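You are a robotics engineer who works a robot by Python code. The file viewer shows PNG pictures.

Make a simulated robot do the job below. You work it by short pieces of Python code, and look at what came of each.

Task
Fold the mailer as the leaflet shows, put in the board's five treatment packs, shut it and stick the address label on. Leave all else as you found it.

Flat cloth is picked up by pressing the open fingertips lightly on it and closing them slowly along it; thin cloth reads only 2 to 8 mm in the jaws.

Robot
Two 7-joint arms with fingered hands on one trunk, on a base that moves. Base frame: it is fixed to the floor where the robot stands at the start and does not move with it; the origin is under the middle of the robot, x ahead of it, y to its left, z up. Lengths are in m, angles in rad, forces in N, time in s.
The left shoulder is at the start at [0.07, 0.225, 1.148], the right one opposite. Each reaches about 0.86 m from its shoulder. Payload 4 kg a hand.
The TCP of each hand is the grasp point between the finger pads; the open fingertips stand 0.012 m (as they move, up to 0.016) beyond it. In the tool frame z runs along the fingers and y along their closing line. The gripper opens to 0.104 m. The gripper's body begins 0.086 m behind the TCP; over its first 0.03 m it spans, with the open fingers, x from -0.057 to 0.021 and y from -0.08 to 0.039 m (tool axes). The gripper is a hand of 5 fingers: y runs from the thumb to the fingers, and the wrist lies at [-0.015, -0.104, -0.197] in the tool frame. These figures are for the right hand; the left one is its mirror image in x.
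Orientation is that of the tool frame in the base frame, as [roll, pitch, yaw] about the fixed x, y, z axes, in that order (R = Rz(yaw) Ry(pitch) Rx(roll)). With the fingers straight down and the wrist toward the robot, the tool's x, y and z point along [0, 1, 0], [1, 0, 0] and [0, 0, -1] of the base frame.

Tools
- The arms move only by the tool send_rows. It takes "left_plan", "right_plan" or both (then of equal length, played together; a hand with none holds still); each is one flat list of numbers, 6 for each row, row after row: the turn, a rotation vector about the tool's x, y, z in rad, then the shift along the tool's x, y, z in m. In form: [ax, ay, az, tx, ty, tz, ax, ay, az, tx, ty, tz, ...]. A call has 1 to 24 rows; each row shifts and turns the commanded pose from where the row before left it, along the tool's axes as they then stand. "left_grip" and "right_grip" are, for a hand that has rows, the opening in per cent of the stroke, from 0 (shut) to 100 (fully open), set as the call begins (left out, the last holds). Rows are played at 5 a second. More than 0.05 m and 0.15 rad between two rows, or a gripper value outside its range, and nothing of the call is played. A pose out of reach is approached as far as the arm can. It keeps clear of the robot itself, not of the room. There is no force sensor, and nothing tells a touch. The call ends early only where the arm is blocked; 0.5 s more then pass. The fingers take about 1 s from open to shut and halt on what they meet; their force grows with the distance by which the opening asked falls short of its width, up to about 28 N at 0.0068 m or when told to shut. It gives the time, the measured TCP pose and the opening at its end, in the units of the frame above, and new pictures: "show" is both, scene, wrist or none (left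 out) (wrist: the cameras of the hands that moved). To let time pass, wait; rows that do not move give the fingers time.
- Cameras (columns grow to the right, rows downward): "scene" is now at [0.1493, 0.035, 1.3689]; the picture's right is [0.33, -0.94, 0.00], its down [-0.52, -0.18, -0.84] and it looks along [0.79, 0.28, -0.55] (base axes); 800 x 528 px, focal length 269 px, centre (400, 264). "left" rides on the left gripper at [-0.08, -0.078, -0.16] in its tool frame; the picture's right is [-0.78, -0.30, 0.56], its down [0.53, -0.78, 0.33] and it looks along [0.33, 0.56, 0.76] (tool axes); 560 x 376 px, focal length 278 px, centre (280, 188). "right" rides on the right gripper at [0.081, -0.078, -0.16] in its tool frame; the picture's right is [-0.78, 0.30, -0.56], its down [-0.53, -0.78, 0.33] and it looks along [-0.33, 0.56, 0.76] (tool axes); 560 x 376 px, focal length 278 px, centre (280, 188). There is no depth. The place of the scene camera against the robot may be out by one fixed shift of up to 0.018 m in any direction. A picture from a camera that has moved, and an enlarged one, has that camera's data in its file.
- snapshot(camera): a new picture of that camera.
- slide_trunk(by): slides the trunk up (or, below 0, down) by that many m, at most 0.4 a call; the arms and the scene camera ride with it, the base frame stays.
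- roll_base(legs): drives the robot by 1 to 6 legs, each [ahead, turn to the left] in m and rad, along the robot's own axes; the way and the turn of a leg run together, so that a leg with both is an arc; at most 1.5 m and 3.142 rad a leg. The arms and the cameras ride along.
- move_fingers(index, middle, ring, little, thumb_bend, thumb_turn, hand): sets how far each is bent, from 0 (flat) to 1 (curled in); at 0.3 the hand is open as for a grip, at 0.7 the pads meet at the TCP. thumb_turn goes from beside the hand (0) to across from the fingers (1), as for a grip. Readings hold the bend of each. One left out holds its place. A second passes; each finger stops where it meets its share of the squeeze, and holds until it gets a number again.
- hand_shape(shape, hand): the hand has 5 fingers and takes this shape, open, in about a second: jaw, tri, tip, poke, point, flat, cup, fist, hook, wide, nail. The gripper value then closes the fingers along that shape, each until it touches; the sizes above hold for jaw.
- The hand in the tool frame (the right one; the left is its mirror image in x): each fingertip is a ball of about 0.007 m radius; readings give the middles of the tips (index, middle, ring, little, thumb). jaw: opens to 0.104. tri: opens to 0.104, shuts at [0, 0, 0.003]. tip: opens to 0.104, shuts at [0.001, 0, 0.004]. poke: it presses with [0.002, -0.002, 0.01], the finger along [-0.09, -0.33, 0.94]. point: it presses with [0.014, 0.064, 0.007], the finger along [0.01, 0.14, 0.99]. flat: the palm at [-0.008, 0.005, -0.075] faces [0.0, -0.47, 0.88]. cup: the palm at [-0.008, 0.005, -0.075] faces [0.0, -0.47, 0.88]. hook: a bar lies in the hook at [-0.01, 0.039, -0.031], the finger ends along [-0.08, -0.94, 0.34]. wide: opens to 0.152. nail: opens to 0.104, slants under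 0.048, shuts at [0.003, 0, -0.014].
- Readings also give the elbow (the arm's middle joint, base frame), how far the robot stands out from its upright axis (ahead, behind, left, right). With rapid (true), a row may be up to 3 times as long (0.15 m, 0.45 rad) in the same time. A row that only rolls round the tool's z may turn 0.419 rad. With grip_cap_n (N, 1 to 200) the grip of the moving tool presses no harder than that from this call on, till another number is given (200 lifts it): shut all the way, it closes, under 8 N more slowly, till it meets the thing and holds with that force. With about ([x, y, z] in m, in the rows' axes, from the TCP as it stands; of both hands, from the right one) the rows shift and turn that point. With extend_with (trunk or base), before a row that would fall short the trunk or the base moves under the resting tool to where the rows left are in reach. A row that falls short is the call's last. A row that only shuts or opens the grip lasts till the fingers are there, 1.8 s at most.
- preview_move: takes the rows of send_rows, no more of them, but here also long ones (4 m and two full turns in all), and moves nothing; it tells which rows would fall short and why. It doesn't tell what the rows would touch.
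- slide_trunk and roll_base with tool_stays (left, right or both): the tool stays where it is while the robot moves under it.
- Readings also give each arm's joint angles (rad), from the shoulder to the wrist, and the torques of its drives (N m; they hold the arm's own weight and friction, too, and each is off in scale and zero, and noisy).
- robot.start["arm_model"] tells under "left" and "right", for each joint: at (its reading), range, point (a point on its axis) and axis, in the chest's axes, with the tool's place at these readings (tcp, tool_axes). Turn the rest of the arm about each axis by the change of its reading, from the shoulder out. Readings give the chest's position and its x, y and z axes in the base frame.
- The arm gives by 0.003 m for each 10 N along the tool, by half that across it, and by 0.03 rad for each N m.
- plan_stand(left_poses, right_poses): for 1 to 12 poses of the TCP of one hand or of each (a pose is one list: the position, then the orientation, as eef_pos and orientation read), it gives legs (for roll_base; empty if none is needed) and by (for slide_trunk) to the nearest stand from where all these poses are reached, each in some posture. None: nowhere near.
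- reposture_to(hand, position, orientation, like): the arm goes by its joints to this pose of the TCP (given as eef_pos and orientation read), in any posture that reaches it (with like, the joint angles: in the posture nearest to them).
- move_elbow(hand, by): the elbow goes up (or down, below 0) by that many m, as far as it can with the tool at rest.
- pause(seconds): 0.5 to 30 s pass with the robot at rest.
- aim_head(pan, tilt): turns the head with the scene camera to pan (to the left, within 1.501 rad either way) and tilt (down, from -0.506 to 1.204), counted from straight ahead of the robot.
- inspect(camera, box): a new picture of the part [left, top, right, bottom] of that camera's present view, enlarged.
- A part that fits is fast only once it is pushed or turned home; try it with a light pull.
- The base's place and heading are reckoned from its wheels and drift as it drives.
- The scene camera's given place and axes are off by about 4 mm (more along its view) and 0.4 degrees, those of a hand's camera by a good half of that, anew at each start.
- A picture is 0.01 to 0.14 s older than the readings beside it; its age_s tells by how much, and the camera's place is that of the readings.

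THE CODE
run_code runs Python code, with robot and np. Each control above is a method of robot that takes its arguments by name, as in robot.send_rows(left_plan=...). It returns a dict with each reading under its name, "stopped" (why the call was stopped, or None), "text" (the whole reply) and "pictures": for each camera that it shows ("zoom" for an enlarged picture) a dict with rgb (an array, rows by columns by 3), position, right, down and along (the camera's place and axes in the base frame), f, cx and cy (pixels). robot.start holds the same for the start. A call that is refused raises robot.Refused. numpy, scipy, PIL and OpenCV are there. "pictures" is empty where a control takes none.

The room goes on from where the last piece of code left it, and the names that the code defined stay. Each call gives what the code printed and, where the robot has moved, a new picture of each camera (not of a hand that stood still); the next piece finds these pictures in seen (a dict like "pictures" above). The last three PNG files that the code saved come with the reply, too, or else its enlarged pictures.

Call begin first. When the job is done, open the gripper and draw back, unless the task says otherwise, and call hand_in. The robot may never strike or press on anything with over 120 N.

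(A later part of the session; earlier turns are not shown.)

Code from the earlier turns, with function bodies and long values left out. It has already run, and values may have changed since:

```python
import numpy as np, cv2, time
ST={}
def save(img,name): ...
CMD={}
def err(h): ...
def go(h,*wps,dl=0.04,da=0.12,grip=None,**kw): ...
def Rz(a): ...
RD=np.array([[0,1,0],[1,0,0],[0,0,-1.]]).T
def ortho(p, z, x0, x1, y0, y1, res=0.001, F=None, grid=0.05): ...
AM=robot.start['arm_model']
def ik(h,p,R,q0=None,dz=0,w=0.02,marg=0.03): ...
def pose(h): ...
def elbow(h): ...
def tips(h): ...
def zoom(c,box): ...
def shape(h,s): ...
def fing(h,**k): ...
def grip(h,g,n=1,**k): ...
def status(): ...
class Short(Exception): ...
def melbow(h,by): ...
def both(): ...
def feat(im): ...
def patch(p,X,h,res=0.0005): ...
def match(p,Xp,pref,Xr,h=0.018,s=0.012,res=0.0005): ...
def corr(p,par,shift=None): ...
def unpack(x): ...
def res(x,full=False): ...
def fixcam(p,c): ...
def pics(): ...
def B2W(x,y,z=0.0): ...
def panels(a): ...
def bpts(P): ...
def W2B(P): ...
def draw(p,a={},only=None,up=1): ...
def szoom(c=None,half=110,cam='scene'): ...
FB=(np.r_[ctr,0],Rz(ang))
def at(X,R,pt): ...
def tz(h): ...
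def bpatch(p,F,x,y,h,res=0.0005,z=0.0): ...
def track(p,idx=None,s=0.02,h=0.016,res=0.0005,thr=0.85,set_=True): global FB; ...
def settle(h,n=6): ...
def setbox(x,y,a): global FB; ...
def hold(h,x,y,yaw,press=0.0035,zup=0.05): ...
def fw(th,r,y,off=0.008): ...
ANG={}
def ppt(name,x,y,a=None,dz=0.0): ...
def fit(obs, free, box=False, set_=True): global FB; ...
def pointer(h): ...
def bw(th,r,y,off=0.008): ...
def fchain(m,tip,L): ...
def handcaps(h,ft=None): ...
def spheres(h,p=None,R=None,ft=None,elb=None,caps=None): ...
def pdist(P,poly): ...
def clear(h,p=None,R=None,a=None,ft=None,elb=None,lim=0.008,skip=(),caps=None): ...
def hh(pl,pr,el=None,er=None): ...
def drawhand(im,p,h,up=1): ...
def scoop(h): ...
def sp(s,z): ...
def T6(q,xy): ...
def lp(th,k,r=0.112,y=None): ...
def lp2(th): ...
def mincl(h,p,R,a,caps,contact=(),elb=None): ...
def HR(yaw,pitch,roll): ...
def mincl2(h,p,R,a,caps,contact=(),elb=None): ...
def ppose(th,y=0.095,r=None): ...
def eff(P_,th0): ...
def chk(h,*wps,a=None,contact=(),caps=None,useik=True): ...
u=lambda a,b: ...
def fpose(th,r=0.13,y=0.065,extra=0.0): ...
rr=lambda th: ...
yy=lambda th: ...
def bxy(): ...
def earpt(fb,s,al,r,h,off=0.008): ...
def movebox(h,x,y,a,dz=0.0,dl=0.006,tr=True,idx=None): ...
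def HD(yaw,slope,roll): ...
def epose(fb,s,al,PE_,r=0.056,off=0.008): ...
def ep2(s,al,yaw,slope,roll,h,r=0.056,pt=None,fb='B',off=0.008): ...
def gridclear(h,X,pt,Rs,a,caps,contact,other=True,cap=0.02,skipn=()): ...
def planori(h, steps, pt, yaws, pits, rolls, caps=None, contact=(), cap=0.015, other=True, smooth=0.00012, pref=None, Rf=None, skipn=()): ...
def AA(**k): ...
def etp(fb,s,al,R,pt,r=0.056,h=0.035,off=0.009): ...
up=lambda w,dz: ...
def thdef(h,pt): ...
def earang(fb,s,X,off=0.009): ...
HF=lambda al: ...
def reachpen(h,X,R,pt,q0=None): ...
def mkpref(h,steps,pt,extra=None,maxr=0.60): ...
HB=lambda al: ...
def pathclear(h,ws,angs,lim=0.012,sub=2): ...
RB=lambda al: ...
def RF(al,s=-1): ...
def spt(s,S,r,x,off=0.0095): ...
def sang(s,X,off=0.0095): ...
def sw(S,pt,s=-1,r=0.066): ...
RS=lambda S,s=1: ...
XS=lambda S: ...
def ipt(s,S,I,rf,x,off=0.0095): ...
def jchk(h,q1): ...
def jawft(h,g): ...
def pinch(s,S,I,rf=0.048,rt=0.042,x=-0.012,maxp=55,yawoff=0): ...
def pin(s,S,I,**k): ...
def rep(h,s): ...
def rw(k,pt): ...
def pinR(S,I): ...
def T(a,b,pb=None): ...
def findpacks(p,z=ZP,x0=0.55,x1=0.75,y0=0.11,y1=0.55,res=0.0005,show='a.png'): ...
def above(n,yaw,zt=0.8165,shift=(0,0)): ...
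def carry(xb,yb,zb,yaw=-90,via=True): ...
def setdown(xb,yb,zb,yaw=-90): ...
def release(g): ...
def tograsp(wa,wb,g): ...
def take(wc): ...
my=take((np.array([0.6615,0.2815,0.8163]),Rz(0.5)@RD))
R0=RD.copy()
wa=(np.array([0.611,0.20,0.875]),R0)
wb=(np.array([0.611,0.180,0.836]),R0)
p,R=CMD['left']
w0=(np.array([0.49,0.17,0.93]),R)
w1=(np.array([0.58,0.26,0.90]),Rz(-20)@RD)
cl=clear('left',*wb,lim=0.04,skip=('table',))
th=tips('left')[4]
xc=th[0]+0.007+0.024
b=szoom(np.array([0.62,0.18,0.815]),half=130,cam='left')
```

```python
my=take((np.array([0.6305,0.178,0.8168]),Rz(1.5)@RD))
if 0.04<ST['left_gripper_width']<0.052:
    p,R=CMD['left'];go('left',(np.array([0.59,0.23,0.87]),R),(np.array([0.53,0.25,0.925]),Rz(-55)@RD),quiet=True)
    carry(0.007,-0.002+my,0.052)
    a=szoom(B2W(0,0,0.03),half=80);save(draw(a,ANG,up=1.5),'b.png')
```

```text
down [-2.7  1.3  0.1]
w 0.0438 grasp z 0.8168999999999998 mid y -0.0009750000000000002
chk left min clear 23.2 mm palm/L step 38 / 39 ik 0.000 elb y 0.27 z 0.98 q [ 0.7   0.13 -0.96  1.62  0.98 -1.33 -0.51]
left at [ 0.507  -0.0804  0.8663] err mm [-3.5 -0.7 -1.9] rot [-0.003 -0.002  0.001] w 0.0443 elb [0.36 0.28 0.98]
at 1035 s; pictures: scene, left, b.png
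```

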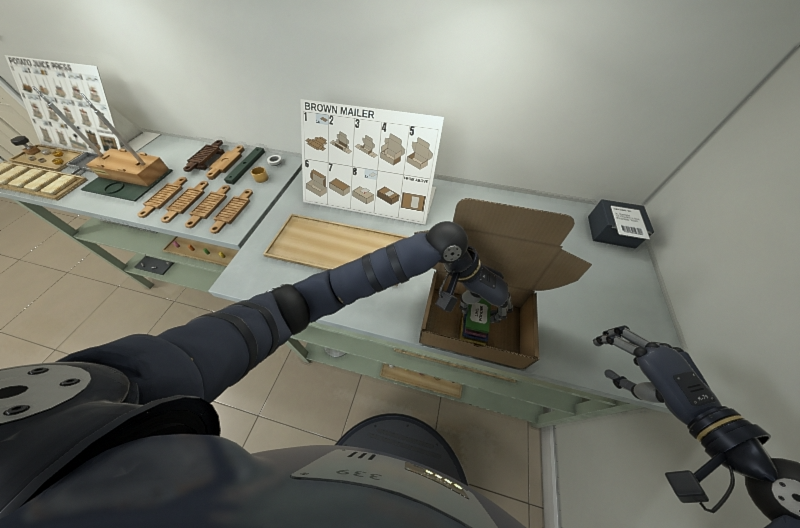

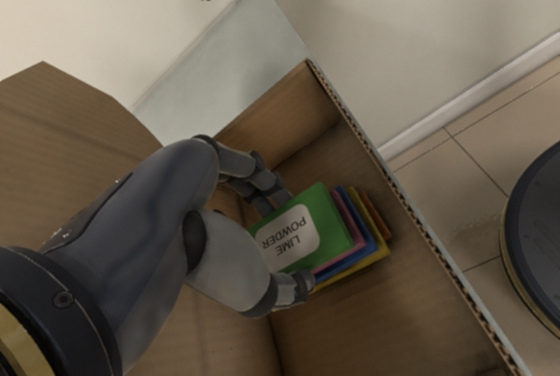

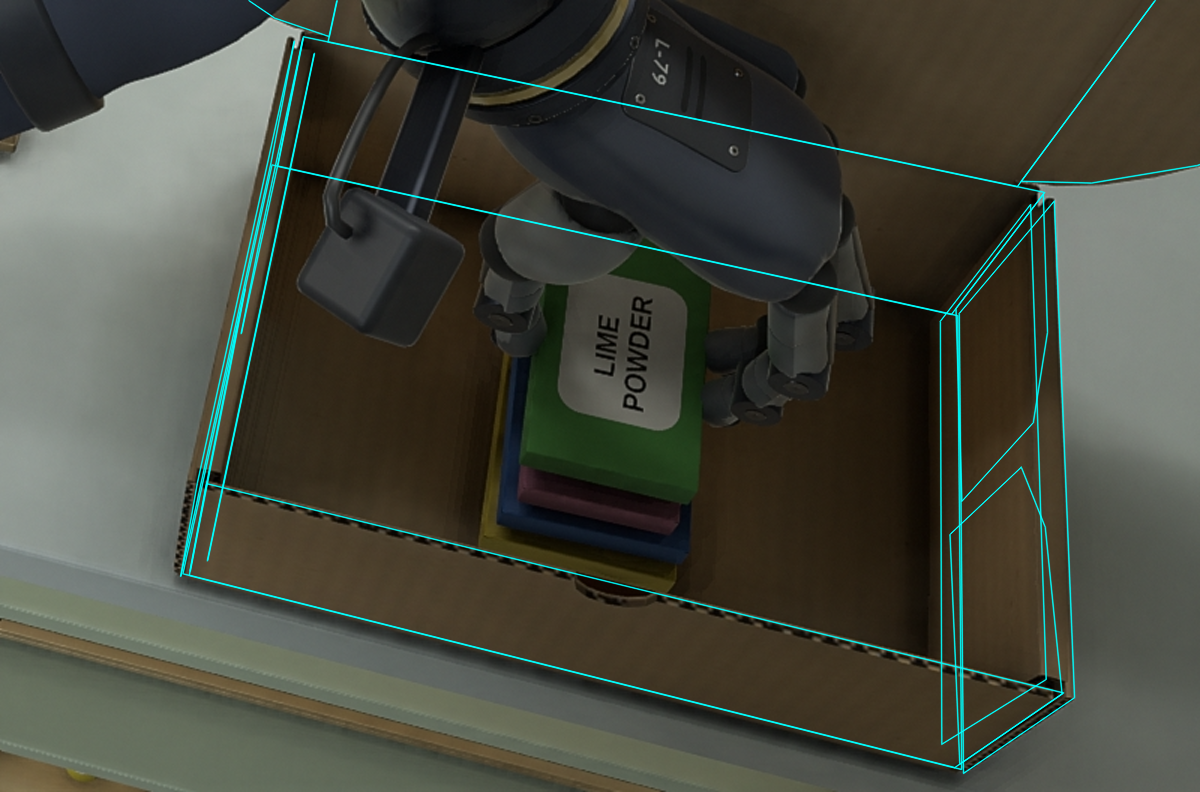

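```python
print(my, W2B(pose('left')[0]), ST['left_gripper_width'])
setdown(0.007,-0.002+my,0.052); release(58)
p=szoom(B2W(0,0,0.05),half=100); save(draw(p,ANG),'a.png')
status()
```

```text
-0.0009750000000000002 [ 0.0035 -0.0037  0.0621] 0.0443
0.003 [-2.7  0.2 -1.8] 12.4
0.001 [-2.7  0.2 -0.3] 11.66
-0.001 [-3.8 -0.5  3. ] 10.53
left [ 0.5011 -0.0801  0.9244] elbow [0.3807 0.277  0.9961] q [0.777, 0.133, -0.944, 1.726, 1.026, -1.429, -0.394] bend [0.47, 0.47, 0.95, 0.96, 0.47, 1.0]
right [ 0.4422 -0.2991  0.9267] elbow [-0.0137 -0.3215  0.9577] q [-0.586, 0.346, 0.637, 2.309, 1.363, -0.955, -0.766] bend [0.54, 0.53, 0.95, 0.96, 0.52, 1.0]
at 1042 s; pictures: scene, left, a.png
```

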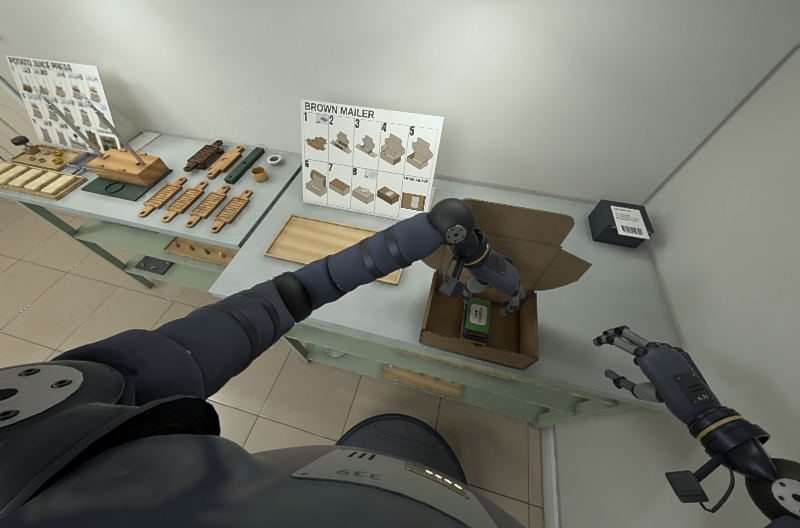

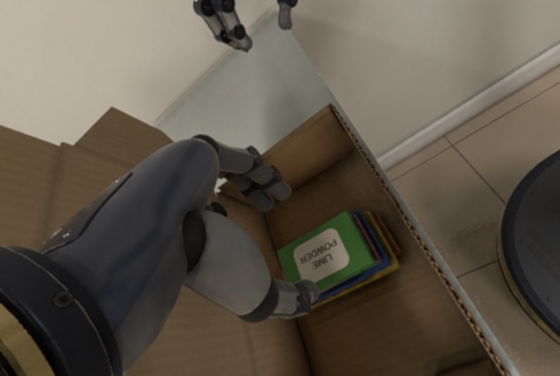

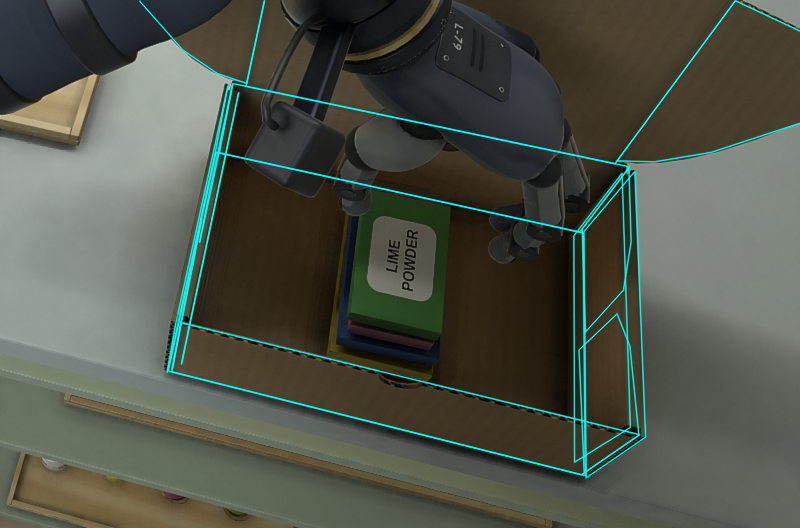

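```python
z1=zoom('scene',[296,150,386,212]); save(z1['rgb'],'a.png')
z2=zoom('scene',[346,160,436,222]); save(z2['rgb'],'b.png')
print(u, HR(0,0,0), HR(90,0,0))
import inspect as _i
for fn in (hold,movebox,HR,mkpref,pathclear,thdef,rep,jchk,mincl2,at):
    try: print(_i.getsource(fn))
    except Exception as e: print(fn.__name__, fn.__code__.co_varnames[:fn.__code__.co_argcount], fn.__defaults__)
```

```text
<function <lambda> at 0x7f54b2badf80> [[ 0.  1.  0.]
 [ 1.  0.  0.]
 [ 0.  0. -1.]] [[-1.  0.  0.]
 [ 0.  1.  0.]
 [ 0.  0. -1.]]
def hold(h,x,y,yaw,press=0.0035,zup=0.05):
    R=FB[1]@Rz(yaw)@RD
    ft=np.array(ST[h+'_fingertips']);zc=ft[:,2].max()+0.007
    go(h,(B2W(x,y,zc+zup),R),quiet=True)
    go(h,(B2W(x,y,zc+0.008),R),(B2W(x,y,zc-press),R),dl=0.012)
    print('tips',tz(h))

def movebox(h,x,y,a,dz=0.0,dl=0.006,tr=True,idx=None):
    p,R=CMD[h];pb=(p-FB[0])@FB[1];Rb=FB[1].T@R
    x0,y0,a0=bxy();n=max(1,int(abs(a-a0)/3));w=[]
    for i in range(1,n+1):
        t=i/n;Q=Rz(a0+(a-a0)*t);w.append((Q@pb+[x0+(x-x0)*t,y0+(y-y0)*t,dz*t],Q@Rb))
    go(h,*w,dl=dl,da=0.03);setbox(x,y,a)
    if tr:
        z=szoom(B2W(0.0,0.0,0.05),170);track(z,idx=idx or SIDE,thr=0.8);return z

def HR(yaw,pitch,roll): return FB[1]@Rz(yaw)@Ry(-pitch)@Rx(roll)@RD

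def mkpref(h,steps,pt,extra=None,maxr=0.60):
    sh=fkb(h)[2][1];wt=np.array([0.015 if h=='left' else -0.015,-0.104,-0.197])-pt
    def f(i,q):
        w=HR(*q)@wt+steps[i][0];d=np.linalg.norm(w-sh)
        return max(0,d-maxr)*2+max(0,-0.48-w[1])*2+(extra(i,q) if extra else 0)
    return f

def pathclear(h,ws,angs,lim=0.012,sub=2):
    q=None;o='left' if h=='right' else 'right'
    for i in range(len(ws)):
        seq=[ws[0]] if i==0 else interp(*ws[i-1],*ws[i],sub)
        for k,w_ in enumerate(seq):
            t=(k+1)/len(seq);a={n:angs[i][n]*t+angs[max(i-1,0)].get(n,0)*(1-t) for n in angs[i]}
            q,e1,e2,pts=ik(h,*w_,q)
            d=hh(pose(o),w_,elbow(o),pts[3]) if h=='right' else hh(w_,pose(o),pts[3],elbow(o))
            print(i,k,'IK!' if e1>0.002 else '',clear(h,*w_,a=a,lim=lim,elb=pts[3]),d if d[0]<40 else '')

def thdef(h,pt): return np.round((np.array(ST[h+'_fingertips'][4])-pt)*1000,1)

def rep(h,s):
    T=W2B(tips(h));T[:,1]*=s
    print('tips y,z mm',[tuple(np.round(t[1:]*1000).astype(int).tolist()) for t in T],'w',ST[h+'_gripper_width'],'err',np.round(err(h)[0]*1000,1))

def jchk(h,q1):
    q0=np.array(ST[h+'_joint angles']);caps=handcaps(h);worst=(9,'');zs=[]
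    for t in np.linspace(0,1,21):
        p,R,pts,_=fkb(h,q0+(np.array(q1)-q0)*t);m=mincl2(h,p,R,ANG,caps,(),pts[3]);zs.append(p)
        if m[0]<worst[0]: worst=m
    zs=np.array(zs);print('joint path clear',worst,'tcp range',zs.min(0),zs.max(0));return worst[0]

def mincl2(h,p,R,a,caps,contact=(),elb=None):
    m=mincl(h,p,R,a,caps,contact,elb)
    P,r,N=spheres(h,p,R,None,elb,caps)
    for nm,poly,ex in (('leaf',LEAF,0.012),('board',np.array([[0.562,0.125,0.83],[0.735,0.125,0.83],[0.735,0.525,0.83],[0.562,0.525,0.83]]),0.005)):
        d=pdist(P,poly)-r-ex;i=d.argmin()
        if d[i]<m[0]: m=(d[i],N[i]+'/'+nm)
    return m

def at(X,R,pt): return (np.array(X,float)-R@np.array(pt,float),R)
at 1042 s; pictures: a.png, b.png
```

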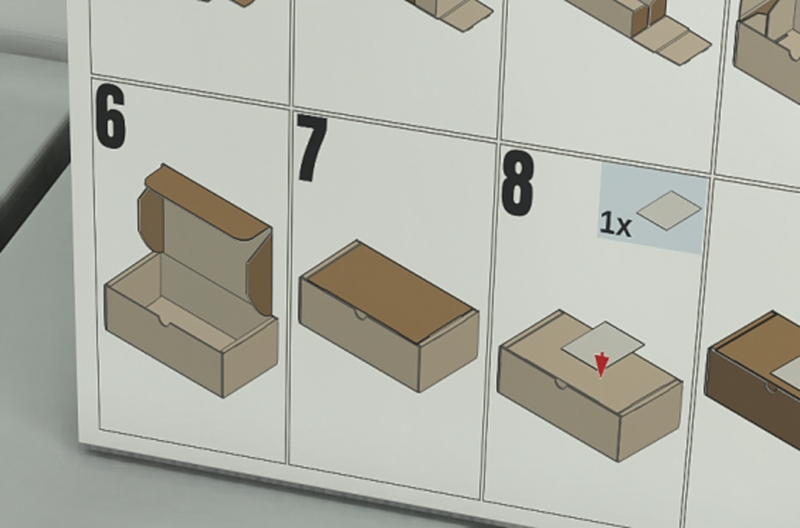

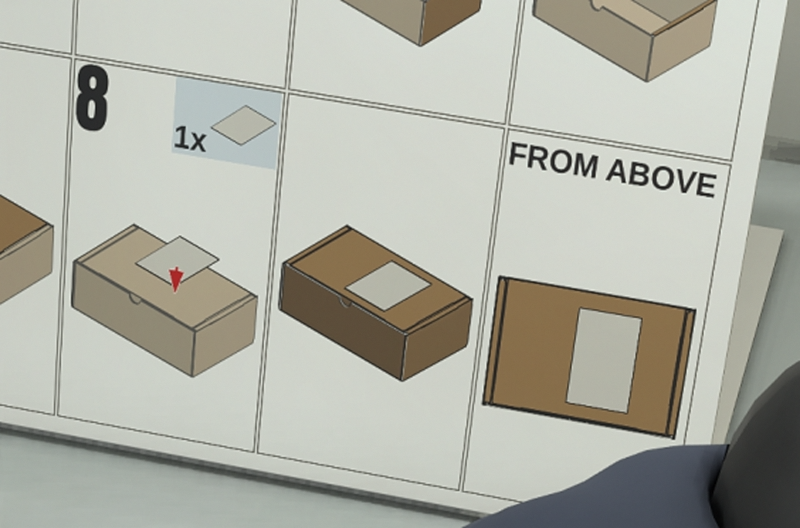

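```python
Hm=cv2.getPerspectiveTransform(np.float32([[498,276],[696,309],[675,438],[483,404]]),np.float32([[76.5,118],[76.5,-118],[-76.5,-118],[-76.5,118]]))
LC=cv2.perspectiveTransform(np.float32([[[580,308],[641,319],[627,413],[566,402]]]),Hm)[0];print(LC,LC.mean(0))
print(ANG, FB[0])
ft=jawft('left',100);caps=handcaps('left',ft)
for yaw in (-90,-78,-70):
    for xb in (-0.008,-0.015):
        p,R=B2W(xb,0,0.001),HR(yaw,0,0)
        q,e1,e2,pts=ik('left',p,R)
        print(yaw,xb,clear('left',p,R,caps=caps,elb=pts[3],lim=0.025,skip=('base','table')),np.round(q,2),round(e1,4),np.round(W2B(ft@R.T+p)[:,:2]*1000).tolist())
```

```text
[[ 55.6783  16.4399]
 [ 54.8332 -56.5177]
 [-56.9028 -56.7148]
 [-56.573   17.8346]] [ -0.741  -19.7395]
{'F': np.float64(89.81472836413116), 'B': np.float64(87.13947557058397), 'L': 0, 'EBl': 90, 'Sl': 90, 'Wl': 6, 'EFl': 89, 'EBr': 90, 'EFr': 92, 'Sr': 90, 'Il': 180, 'Wr': np.float64(-0.6178493935372839), 'Ir': 180} [ 0.5035 -0.0767  0.    ]
-90 -0.008 {} [ 0.62  0.16 -1.03  1.56  0.95 -1.2  -0.57] 0.0 [[-14.0, -59.0], [3.0, -59.0], [20.0, -60.0], [35.0, -57.0], [-8.0, 60.0]]
-90 -0.015 {} [ 0.61  0.17 -1.04  1.59  0.94 -1.2  -0.56] 0.0 [[-21.0, -59.0], [-4.0, -59.0], [13.0, -60.0], [28.0, -57.0], [-15.0, 60.0]]
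-78 -0.008 {'lit2/B': 25, 'lit3/B': 23} [ 0.56  0.17 -1.02  1.64  0.77 -1.17 -0.33] 0.0 [[-2.0, -59.0], [15.0, -55.0], [32.0, -53.0], [46.0, -47.0], [-20.0, 59.0]]
-78 -0.015 {} [ 0.55  0.18 -1.02  1.66  0.76 -1.18 -0.31] 0.0 [[-9.0, -59.0], [8.0, -55.0], [25.0, -53.0], [39.0, -47.0], [-27.0, 59.0]]
-70 -0.008 {'lit1/B': 23, 'lit2/B': 20, 'lit3/B': 17} [ 0.51  0.16 -1.    1.68  0.64 -1.18 -0.18] 0.0 [[7.0, -57.0], [23.0, -52.0], [39.0, -47.0], [52.0, -39.0], [-29.0, 56.0]]
-70 -0.015 {'lit3/B': 24} [ 0.5   0.17 -1.    1.71  0.62 -1.19 -0.16] 0.0 [[-0.0, -57.0], [16.0, -52.0], [32.0, -47.0], [45.0, -39.0], [-36.0, 56.0]]
at 1042 s; pictures: none, as the robot has not moved
```

```python
go('left',(B2W(-0.012,0,0.125),HR(-85,0,0)),quiet=True)
shape('left','jaw');grip('left',100,n=2,grip_cap_n=200,quiet=True);settle('left')
print(ST['left_fingertips'])
R=HR(-85,0,0)
chk('left',(B2W(-0.012,0,0.02),R))
go('left',(B2W(-0.012,0,0.03),R),dl=0.025)
p=szoom(B2W(0,0,0.05),half=100); save(draw(p,ANG),'a.png')
```

```text
[[-0.0053, 0.0577, 0.003], [0.011, 0.0593, 0.0035], [0.0278, 0.0592, 0.0], [0.0426, 0.0541, -0.017], [-0.0002, -0.059, 0.0023]]
chk left min clear 9.5 mm mid3/base step 8 / 9 ik 0.000 elb y 0.28 z 0.96 q [ 0.61  0.17 -1.02  1.65  0.88 -1.22 -0.43]
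left at [ 0.49  -0.078  0.834] err mm [-1.5 -1.3 -0.2] rot [ 0.001 -0.001 -0.001] w 0.0962 elb [0.35 0.29 0.96]
at 1048 s; pictures: scene, left, a.png
```

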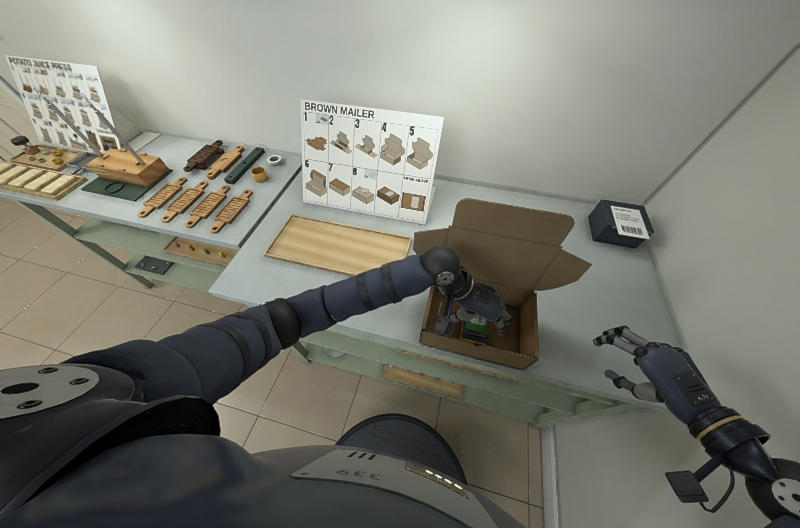

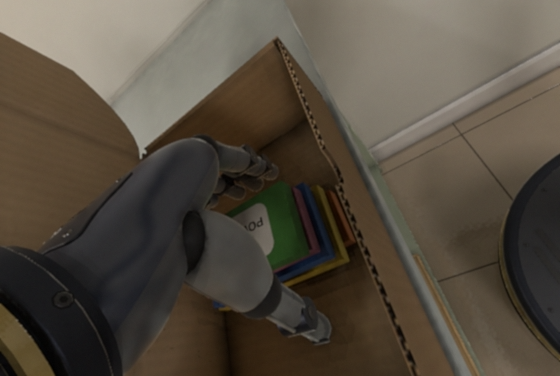

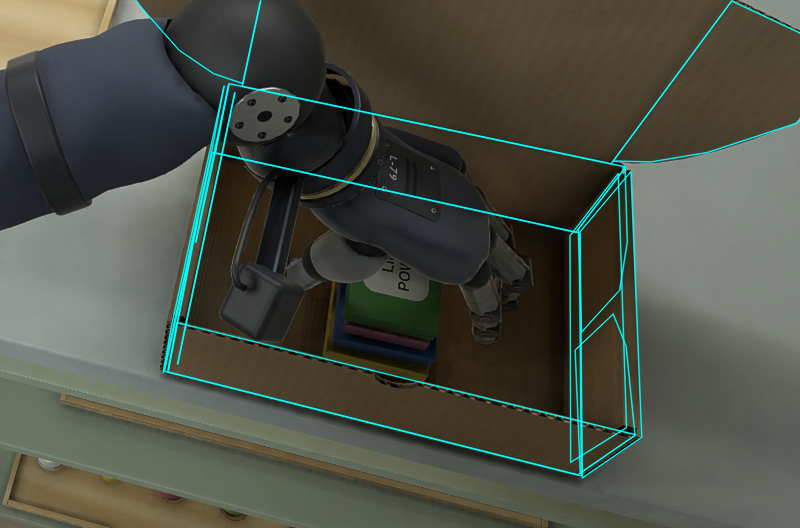

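```python
go('left',(B2W(-0.012,0,0.014),R),(B2W(-0.012,0,0.002),R),dl=0.006)
print(np.round(W2B(tips('left'))*1000))
shape('right','jaw');fing('right',index=1,middle=1,ring=1,little=1,thumb_bend=0.15);settle('right')
ptR=np.array(ST['right_fingertips'][4]);print(ST['right_fingertips'])
def wpt(s,W,r=0.048,hz=0.062,off=0.0095,a=None):
    n='Wl' if s>0 else 'Wr';a=dict(ANG if a is None else a);a[n]=W
    return ppt(n,151+hz*1000,s*(105+r*1000),a,-off)
print([np.round(W2B(wpt(-1,W))*1000) for W in (0,45,90,138)])
Ws=[-15,10,35,60,85,110,138]
steps=[(wpt(-1,W),AA(Wr=max(W,-0.6))) for W in Ws]
INFL.clear()
wsR=planori('right',steps,ptR,range(-60,121,15),range(-15,91,15),range(-60,76,15),contact=('Wr',),pref=mkpref('right',steps,ptR),cap=0.02)
```

```text
left at [ 0.4882 -0.0774  0.8125] err mm [-3.3 -0.7  6.3] rot [-0.023 -0.013 -0.003] w 0.0954 elb [0.33 0.3  0.96]
[[-17. -60.   6.]
 [  0. -57.   7.]
 [ 17. -57.  10.]
 [ 33. -52.  30.]
 [-21.  58.   5.]]
[[0.0049, -0.0059, -0.0572], [-0.0087, -0.0077, -0.058], [-0.0248, -0.0096, -0.0625], [-0.0358, -0.009, -0.0673], [-0.0009, -0.0719, -0.004]]
[array([  91., -153.,  137.]), array([  55., -146.,  139.]), array([  34., -114.,  140.]), array([ 43., -76., 140.])]
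[ 15. -15.  60.] 20.0  [ 0.65  0.33  0.14  1.07  1.17 -1.63  0.1 ] [ 0.35 -0.31  0.99]
[ 15. -15.  60.] 17.9 th1/Wr [ 0.58  0.34  0.17  1.17  1.19 -1.66  0.13] [ 0.33 -0.31  0.98]
[  0. -15.  60.] 20.0  [ 0.38  0.3   0.3   1.49  1.11 -1.55  0.35] [ 0.28 -0.3   0.94]
[-15. -15.  60.] 20.0  [ 0.21  0.2   0.39  1.76  0.96 -1.46  0.55] [ 0.23 -0.27  0.91]
[-30. -15.  60.] 20.0  [ 0.08  0.06  0.43  1.99  0.73 -1.36  0.73] [ 0.19 -0.23  0.9 ]
[-30. -15.  60.] 20.0  [ 0.07  0.02  0.39  2.02  0.68 -1.35  0.75] [ 0.18 -0.21  0.9 ]
[-30. -15.  60.] 20.0  [ 0.09 -0.02  0.34  2.02  0.62 -1.33  0.77] [ 0.19 -0.2   0.9 ]
at 1060 s; pictures: scene, right, left
```

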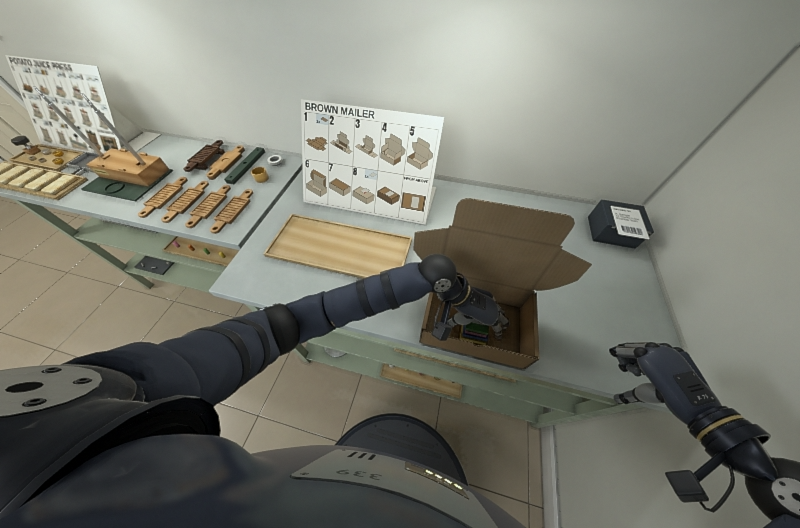

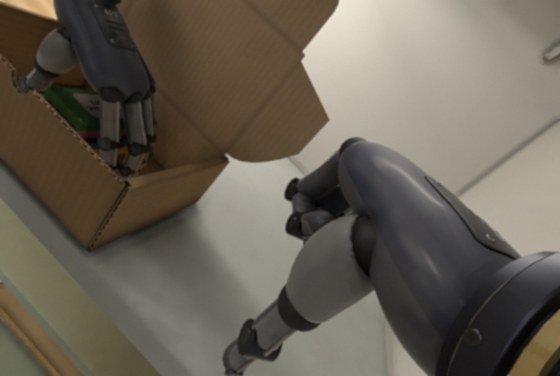

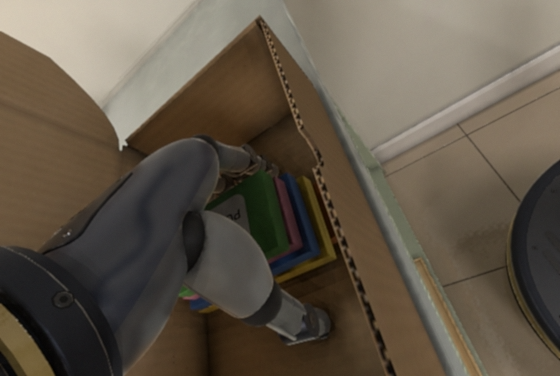

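```python
print(np.round(AM['right']['range'],2))
ori=lambda W: HR(*[np.interp(W,[-15,10,35,60,85,138],v) for v in ([12,10,0,-15,-28,-32],[-10,-10,-12,-12,-12,-12],[60]*6)])
R0=ori(-15);X0=wpt(-1,-18)
w1=at(B2W(0.0,-0.215,0.14),ori(35),ptR);w2=at(B2W(0.105,-0.205,0.137),R0,ptR);w3=at(X0,R0,ptR)
c=chk('right',w1,w2,w3)
if c>0.008:
    go('right',w1,w2,w3,dl=0.03)
p=szoom(B2W(0.05,-0.12,0.12),half=100); save(drawhand(draw(p,ANG),p,'right'),'a.png')
```

```text
[[-1.15  2.97]
 [-0.4   2.57]
 [-2.57  2.57]
 [ 0.03  2.51]
 [-2.86  2.86]
 [-2.01  2.01]
 [-3.    3.  ]]
chk right min clear 14.9 mm th2/Wr step 24 / 27 ik 0.000 elb y -0.39 z 0.95 q [ 0.59  0.45 -0.02  1.14  1.39 -1.43  0.12]
right at [ 0.6794 -0.2041  0.9252] err mm [ 1.9  1.8 -1.9] rot [-0.001 -0.    -0.001] w 0.0706 elb [ 0.33 -0.35  0.99]
at 1067 s; pictures: scene, right, a.png
```

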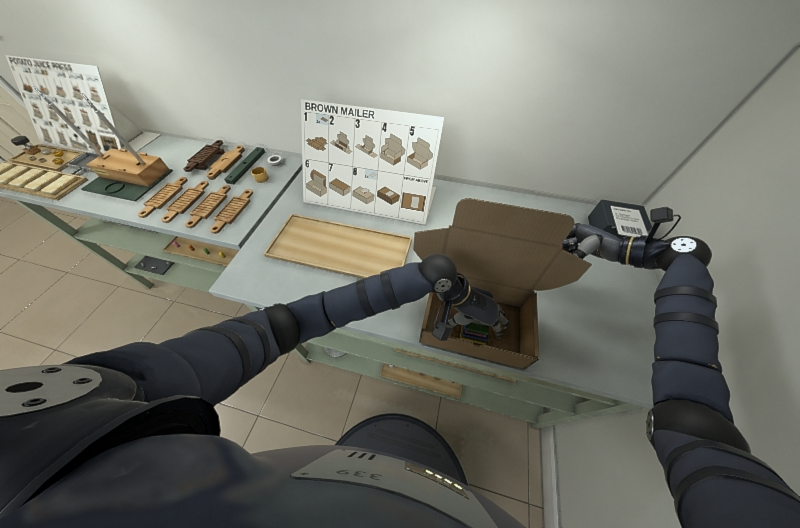

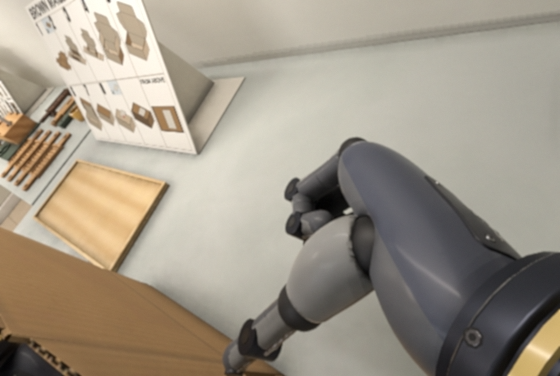

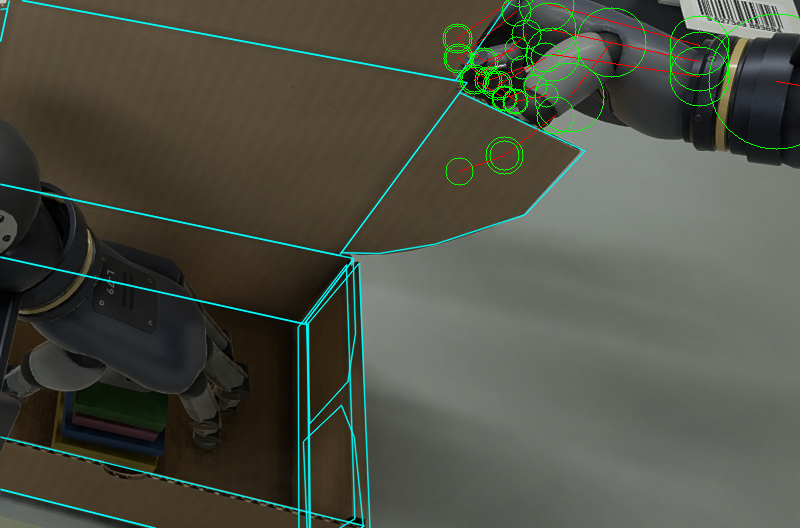

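```python
def wgo(h,s,Wl_,orif,**k):
    pt=np.array(ST[h+'_fingertips'][4])
    go(h,*[at(wpt(s,W,**k),orif(W),pt) for W in Wl_],dl=0.008,da=0.06)
    print('thumb',np.round(W2B(tips(h)[4])*1000),'want',np.round(W2B(wpt(s,Wl_[-1],**k))*1000))
wgo('right',-1,[-5,5,15,25,35,45],ori)
p=szoom(B2W(0.05,-0.08,0.14),half=110); save(draw(p,AA(Wr=45)),'a.png')
```

```text
right at [ 0.6295 -0.2283  0.9242] err mm [ 1.2 -2.5 -3. ] rot [ 0.001 -0.002  0.001] w 0.0667 elb [ 0.23 -0.37  0.95]
thumb [  62. -149.  127.] want [  55. -146.  139.]
at 1074 s; pictures: scene, right, a.png
```

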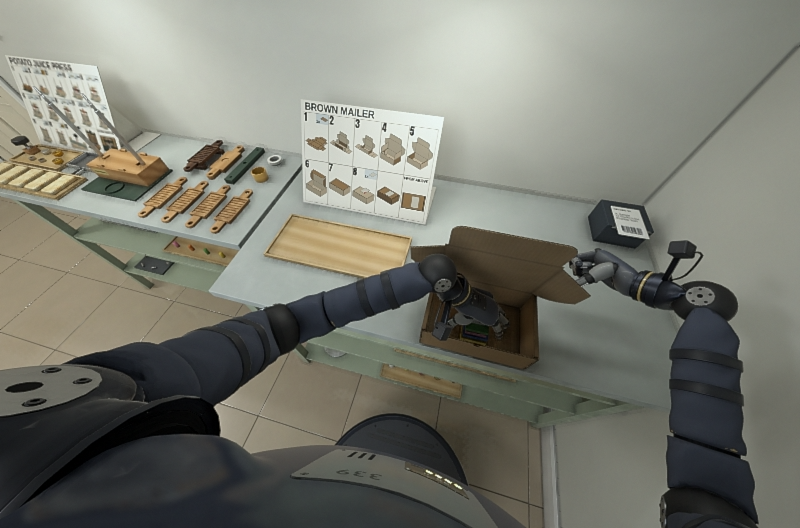

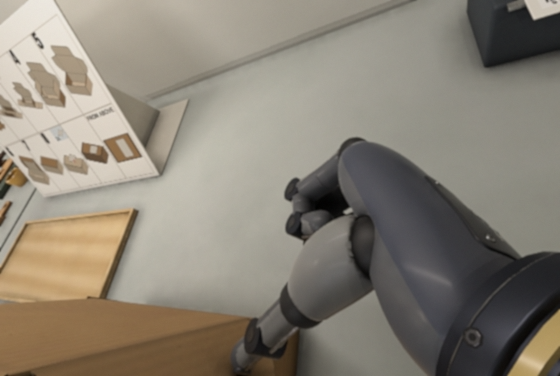

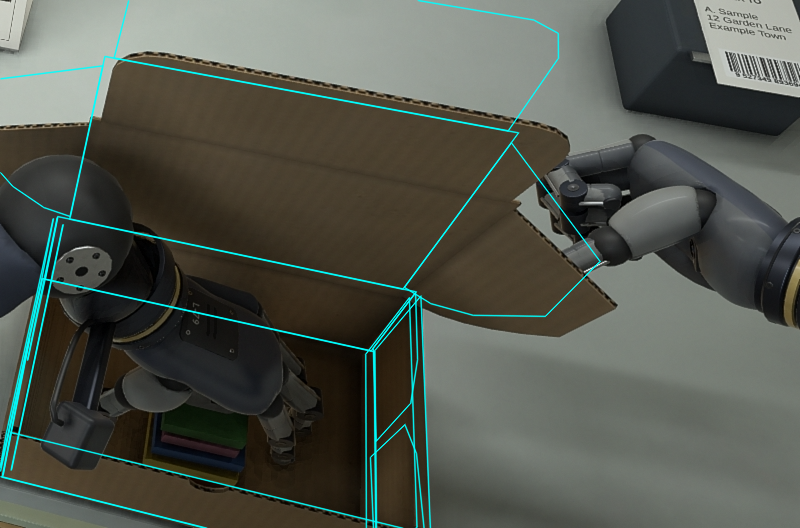

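```python
fit([(p,'L',299,-106,518,203),(p,'L',299,106,93,118),(p,'Wr',269,-173,616,308),(p,'Wr',216,-173,560,337),(p,'T',369,80,150,52),(p,'T',369,-80,520,113)],['L','Wr','T'])
print(clear('left',lim=0.02,elb=elbow('left')),clear('right',lim=0.02))
print(np.round(W2B(tips('left'))*1000),err('left'))
print(ST['right_fingertips'],ST['right_bend'])
save(drawhand(draw(p,ANG),p,'right'),'a.png')
```

```text
{'L': 16.5, 'Wr': 28.2, 'T': -5.7} box [ 0.5035 -0.0767] 0.0 res mm [ 2.5  1.1  0.6  2.5  8.  11. ]
{'idx2/base': 15, 'idx3/base': -1, 'mid2/base': 14, 'mid3/base': -1, 'rng2/base': 18, 'rng3/base': 2, 'th1/base': 15, 'th2/base': -2, 'wris/L': 18, 'wris/T': 18, 'wris/Wl': 17, 'idx2/table': 17, 'idx3/table': 1, 'mid2/table': 16, 'mid3/table': 2, 'rng3/table': 5, 'th1/table': 18, 'th2/table': 1} {'th1/Wr': 18, 'th2/Wr': 9}
[[-17. -61.   6.]
 [  1. -60.   6.]
 [ 17. -59.   9.]
 [ 33. -56.  28.]
 [-21.  53.   6.]] (array([-0.0039, -0.0021,  0.0058]), array([-0.022 , -0.0079, -0.0023]))
[[0.0055, -0.0056, -0.0574], [-0.0087, -0.0077, -0.058], [-0.0248, -0.0096, -0.0625], [-0.0358, -0.009, -0.0673], [-0.0076, -0.0639, -0.0008]] [1.0, 1.0, 1.0, 1.0, 0.2, 1.0]
at 1074 s; pictures: a.png
```

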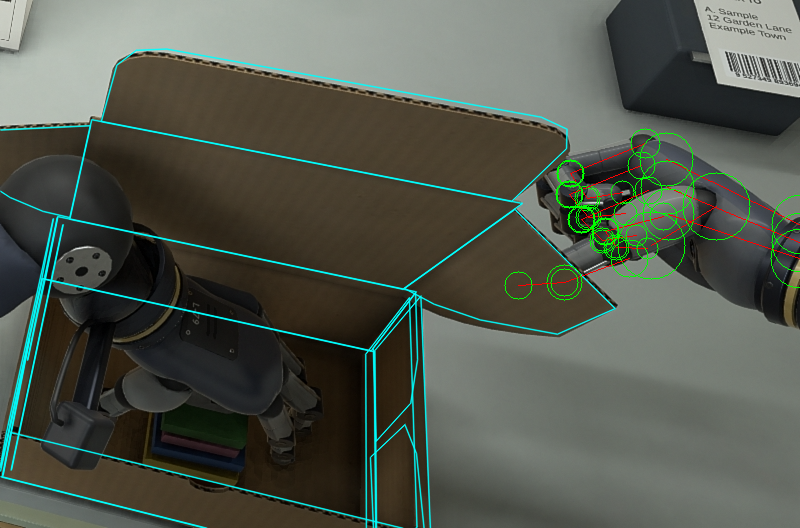

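```python
def inpanel(n,X,a=None):
    T=panels(ANG if a is None else a)[1][n];return (np.linalg.inv(T)@np.r_[W2B(X),1])[:3]*1000
print(inpanel('Wr',tips('right')[4]))
ANG['T']=0
def wgo2(h,s,WL,orif,**k):
    pt=np.array(ST[h+'_fingertips'][4])
    go(h,*[at(wpt(s,W,a=AA(L=L),**k),orif(W),pt) for W,L in WL],dl=0.008,da=0.06)
    print('thumb',np.round(W2B(tips(h)[4])*1000),'want',np.round(W2B(wpt(s,WL[-1][0],a=AA(L=WL[-1][1]),**k))*1000),ST[h+'_fingertips'][4])
for W,L in [(30,14),(40,12),(50,10),(60,8),(70,6)]: print(W,L,np.round(W2B(wpt(-1,W,a=AA(L=L)))*1000))
wgo2('right',-1,[(40,10),(50,8),(62,6)],lambda W:ori(max(W,45)))
p=szoom(B2W(0.05,-0.08,0.14),half=110); save(draw(p,AA(Wr=62,L=6)),'a.png')
```

```text
[ 204.6943 -146.143   -17.3253]
30 14 [  51. -151.  134.]
40 12 [  46. -148.  133.]
50 10 [  41. -143.  134.]
60 8 [  37. -137.  134.]
70 6 [  34. -130.  136.]
right at [ 0.6037 -0.2275  0.9313] err mm [ 0.1 -1.5 -1.4] rot [ 0.005 -0.002  0.002] w 0.0719 elb [ 0.18 -0.36  0.94]
thumb [  26. -140.  141.] want [  38. -136.  136.] [-0.006, -0.0755, -0.0079]
at 1079 s; pictures: scene, right, a.png
```

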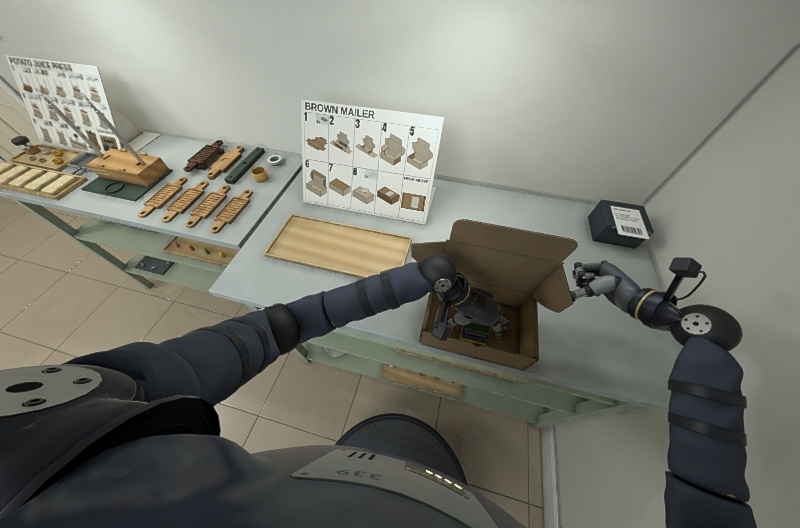

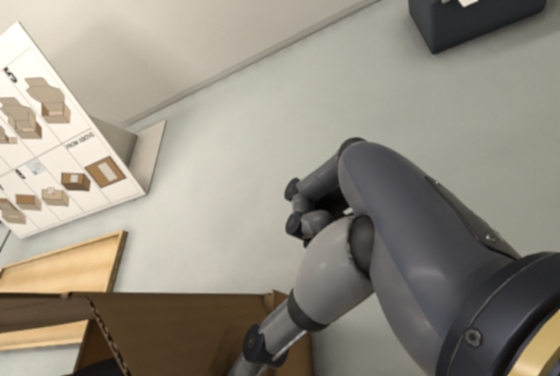

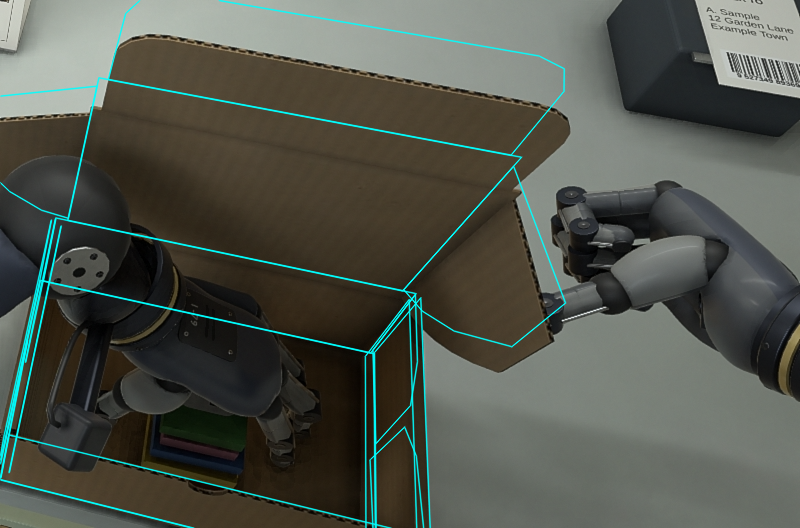

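```python
fit([(p,'L',299,-106,520,190),(p,'L',299,106,95,107),(p,'Wr',269,-173,553,343),(p,'Wr',216,-173,500,372)],['L','Wr'])
print(inpanel('Wr',tips('right')[4]))
print([np.round(W2B(ppt('Wr',x,y))*1000) for x,y in [(154,-106),(160,-124),(178,-146)]])
z=szoom(B2W(0.05,-0.12,0.09),half=45); save(z['rgb'],'a.png')
```

```text
{'L': 13.9, 'Wr': 64.5} box [ 0.5035 -0.0767] 0.0 res mm [2.  1.8 1.3 2.2]
[ 225.4135 -155.3303  -14.7309]
[array([  77., -105.,   79.]), array([  60., -113.,   81.]), array([  37., -123.,   95.])]
at 1081 s; pictures: a.png
```

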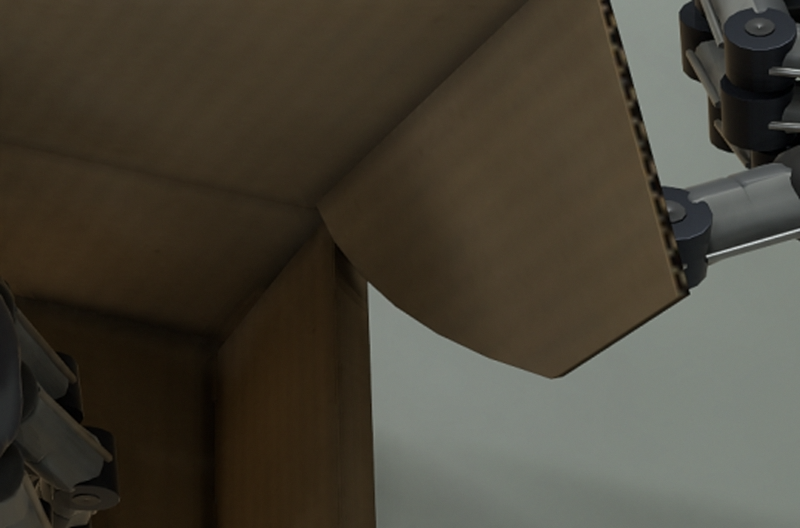

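```python
wgo2('right',-1,[(72,12),(84,9),(95,6),(105,4)],lambda W:ori(max(W,62)),r=0.047,hz=0.070,off=0.011)
p=szoom(B2W(0.05,-0.08,0.14),half=110); save(draw(p,AA(Wr=105,L=4)),'a.png')
```

```text
right at [ 0.6021 -0.2094  0.9327] err mm [ 0.1 -1.3 -2. ] rot [ 0.002 -0.001  0.002] w 0.0748 elb [ 0.15 -0.32  0.92]
thumb [  20. -105.  149.] want [  29. -103.  145.] [-0.0045, -0.0842, -0.0139]
at 1086 s; pictures: scene, right, a.png
```

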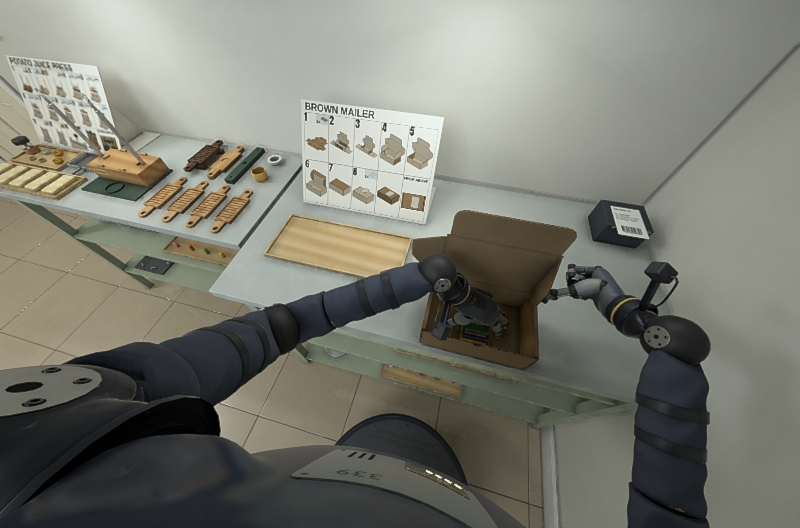

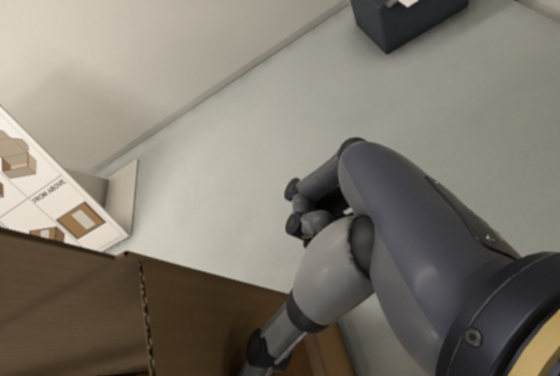

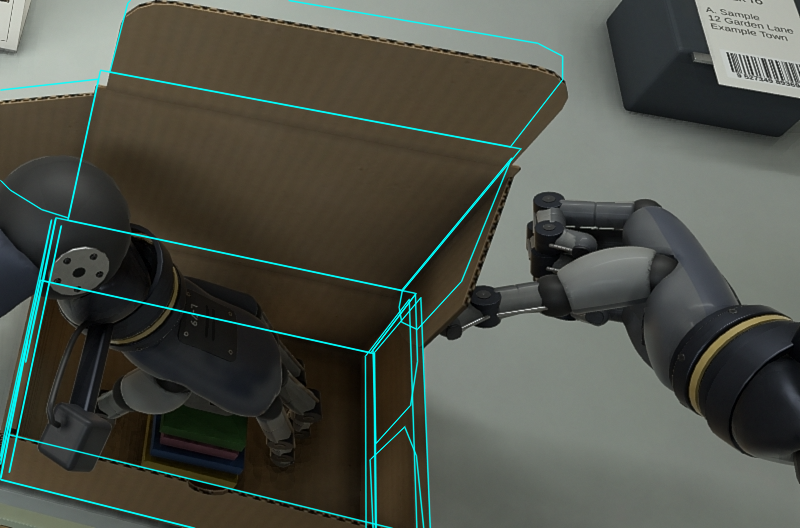

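```python
fit([(p,'L',299,-106,519,166),(p,'L',299,106,98,86),(p,'Wr',269,-173,467,305),(p,'Wr',216,-173,424,346)],['L','Wr'])
print(inpanel('Wr',tips('right')[4]))
ori2=lambda W: HR(np.interp(W,[100,115,140],[-50,-65,-80]),-10,60)
pt=np.array([-0.002,-0.076,-0.007])
WL=[(102,6),(115,3),(128,0),(140,0)]
ws=[at(wpt(-1,W,a=AA(L=L),r=0.048,hz=0.07),ori2(W),pt) for W,L in WL]
pathclear('right',ws,[AA(Wr=W,L=L) for W,L in WL],lim=0.02,sub=1)
print([ (np.round(ori2(W)@(pt-[0,-0.018,-0.098])/0.108,2)) for W,L in WL])
```

```text
{'L': 8.2, 'Wr': 100.8} box [ 0.5035 -0.0767] 0.0 res mm [1.9 0.4 0.7 0.8]
[ 229.1585 -155.4886   -9.7351]
0 0  {'th1/Wr': 16, 'th2/Wr': 2} 
1 0  {'th1/Wr': 16, 'th2/Wr': 2} 
2 0  {'th1/Wr': 18, 'th2/Wr': 3} 
3 0  {'th1/Wr': 20, 'th2/Wr': 4} 
[array([ 0.2 ,  0.92, -0.34]), array([ 0.4 ,  0.85, -0.34]), array([ 0.51,  0.79, -0.34]), array([ 0.6 ,  0.72, -0.34])]
at 1086 s; pictures: none, as the robot has not moved
```

```python
pt0=np.array(ST['right_fingertips'][4])
go('right',at(wpt(-1,101,a=AA(L=7),r=0.048,hz=0.074),ori2(101),(pt0+pt)/2),dl=0.008,da=0.06,quiet=True)
print(ST['right_fingertips'][4],np.round(W2B(tips('right')[4])*1000))
wgo2('right',-1,[(112,4),(124,1)],ori2,r=0.048,hz=0.074)
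p=szoom(B2W(0.05,-0.08,0.14),half=110); save(draw(p,AA(Wr=124,L=1)),'a.png')
```

```text
[-0.0056, -0.0839, -0.0147] [  18. -106.  146.]
right at [ 0.5821 -0.2358  0.9369] err mm [ 0.3 -0.8 -1.6] rot [ 0.001 -0.001  0.001] w 0.075 elb [ 0.11 -0.23  0.89]
thumb [ 37. -86. 149.] want [ 36. -86. 151.] [-0.0057, -0.0841, -0.0139]
at 1094 s; pictures: scene, right, a.png
```

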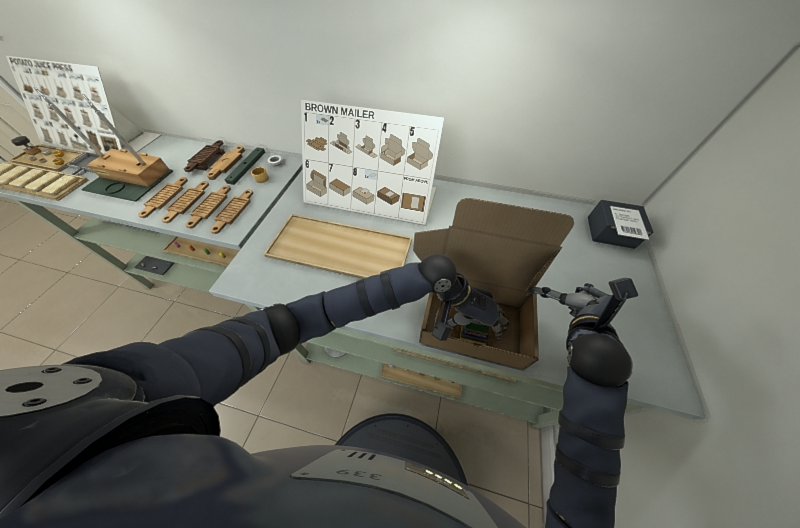

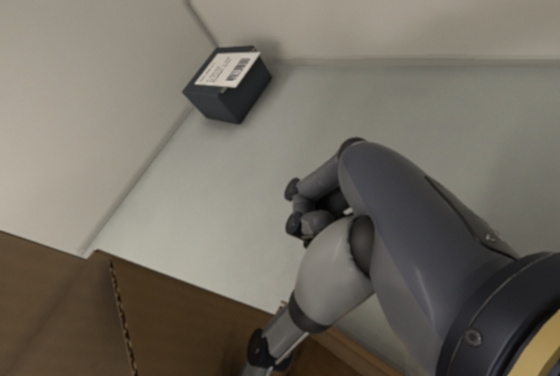

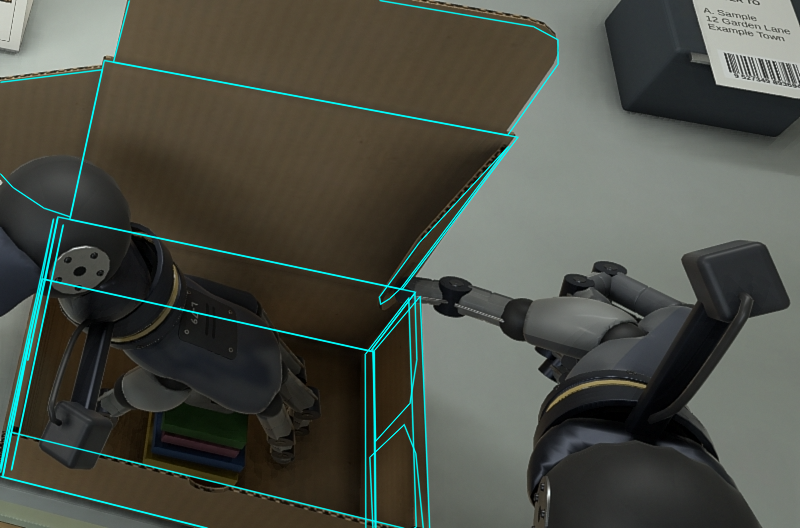

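```python
ANG.update(L=0.5,Wr=124)
wgo2('right',-1,[(132,0)],ori2,r=0.048,hz=0.074)
p1=szoom(B2W(0.05,-0.08,0.14),half=110)
wgo2('right',-1,[(115,0),(98,0),(80,0),(68,0)],lambda W:ori2(max(W,125)),r=0.048,hz=0.074)
p=szoom(B2W(0.05,-0.08,0.14),half=110); save(draw(p1,AA(Wr=132,L=0)),'a.png');save(draw(p,AA(Wr=88,L=0)),'b.png')
```

```text
right at [ 0.5799 -0.2328  0.9382] err mm [ 0.4 -0.3 -1.3] rot [-0.001 -0.008  0.005] w 0.0745 elb [ 0.11 -0.22  0.9 ]
thumb [ 39. -81. 148.] want [ 41. -80. 152.] [-0.0082, -0.0834, -0.0141]
right at [ 0.5875 -0.2806  0.9399] err mm [ 0.2  0.2 -1.7] rot [ 0.005 -0.002 -0.001] w 0.0746 elb [ 0.11 -0.28  0.91]
thumb [  43. -131.  153.] want [  42. -132.  152.] [-0.0058, -0.0839, -0.0145]
at 1102 s; pictures: scene, right, a.png, b.png
```

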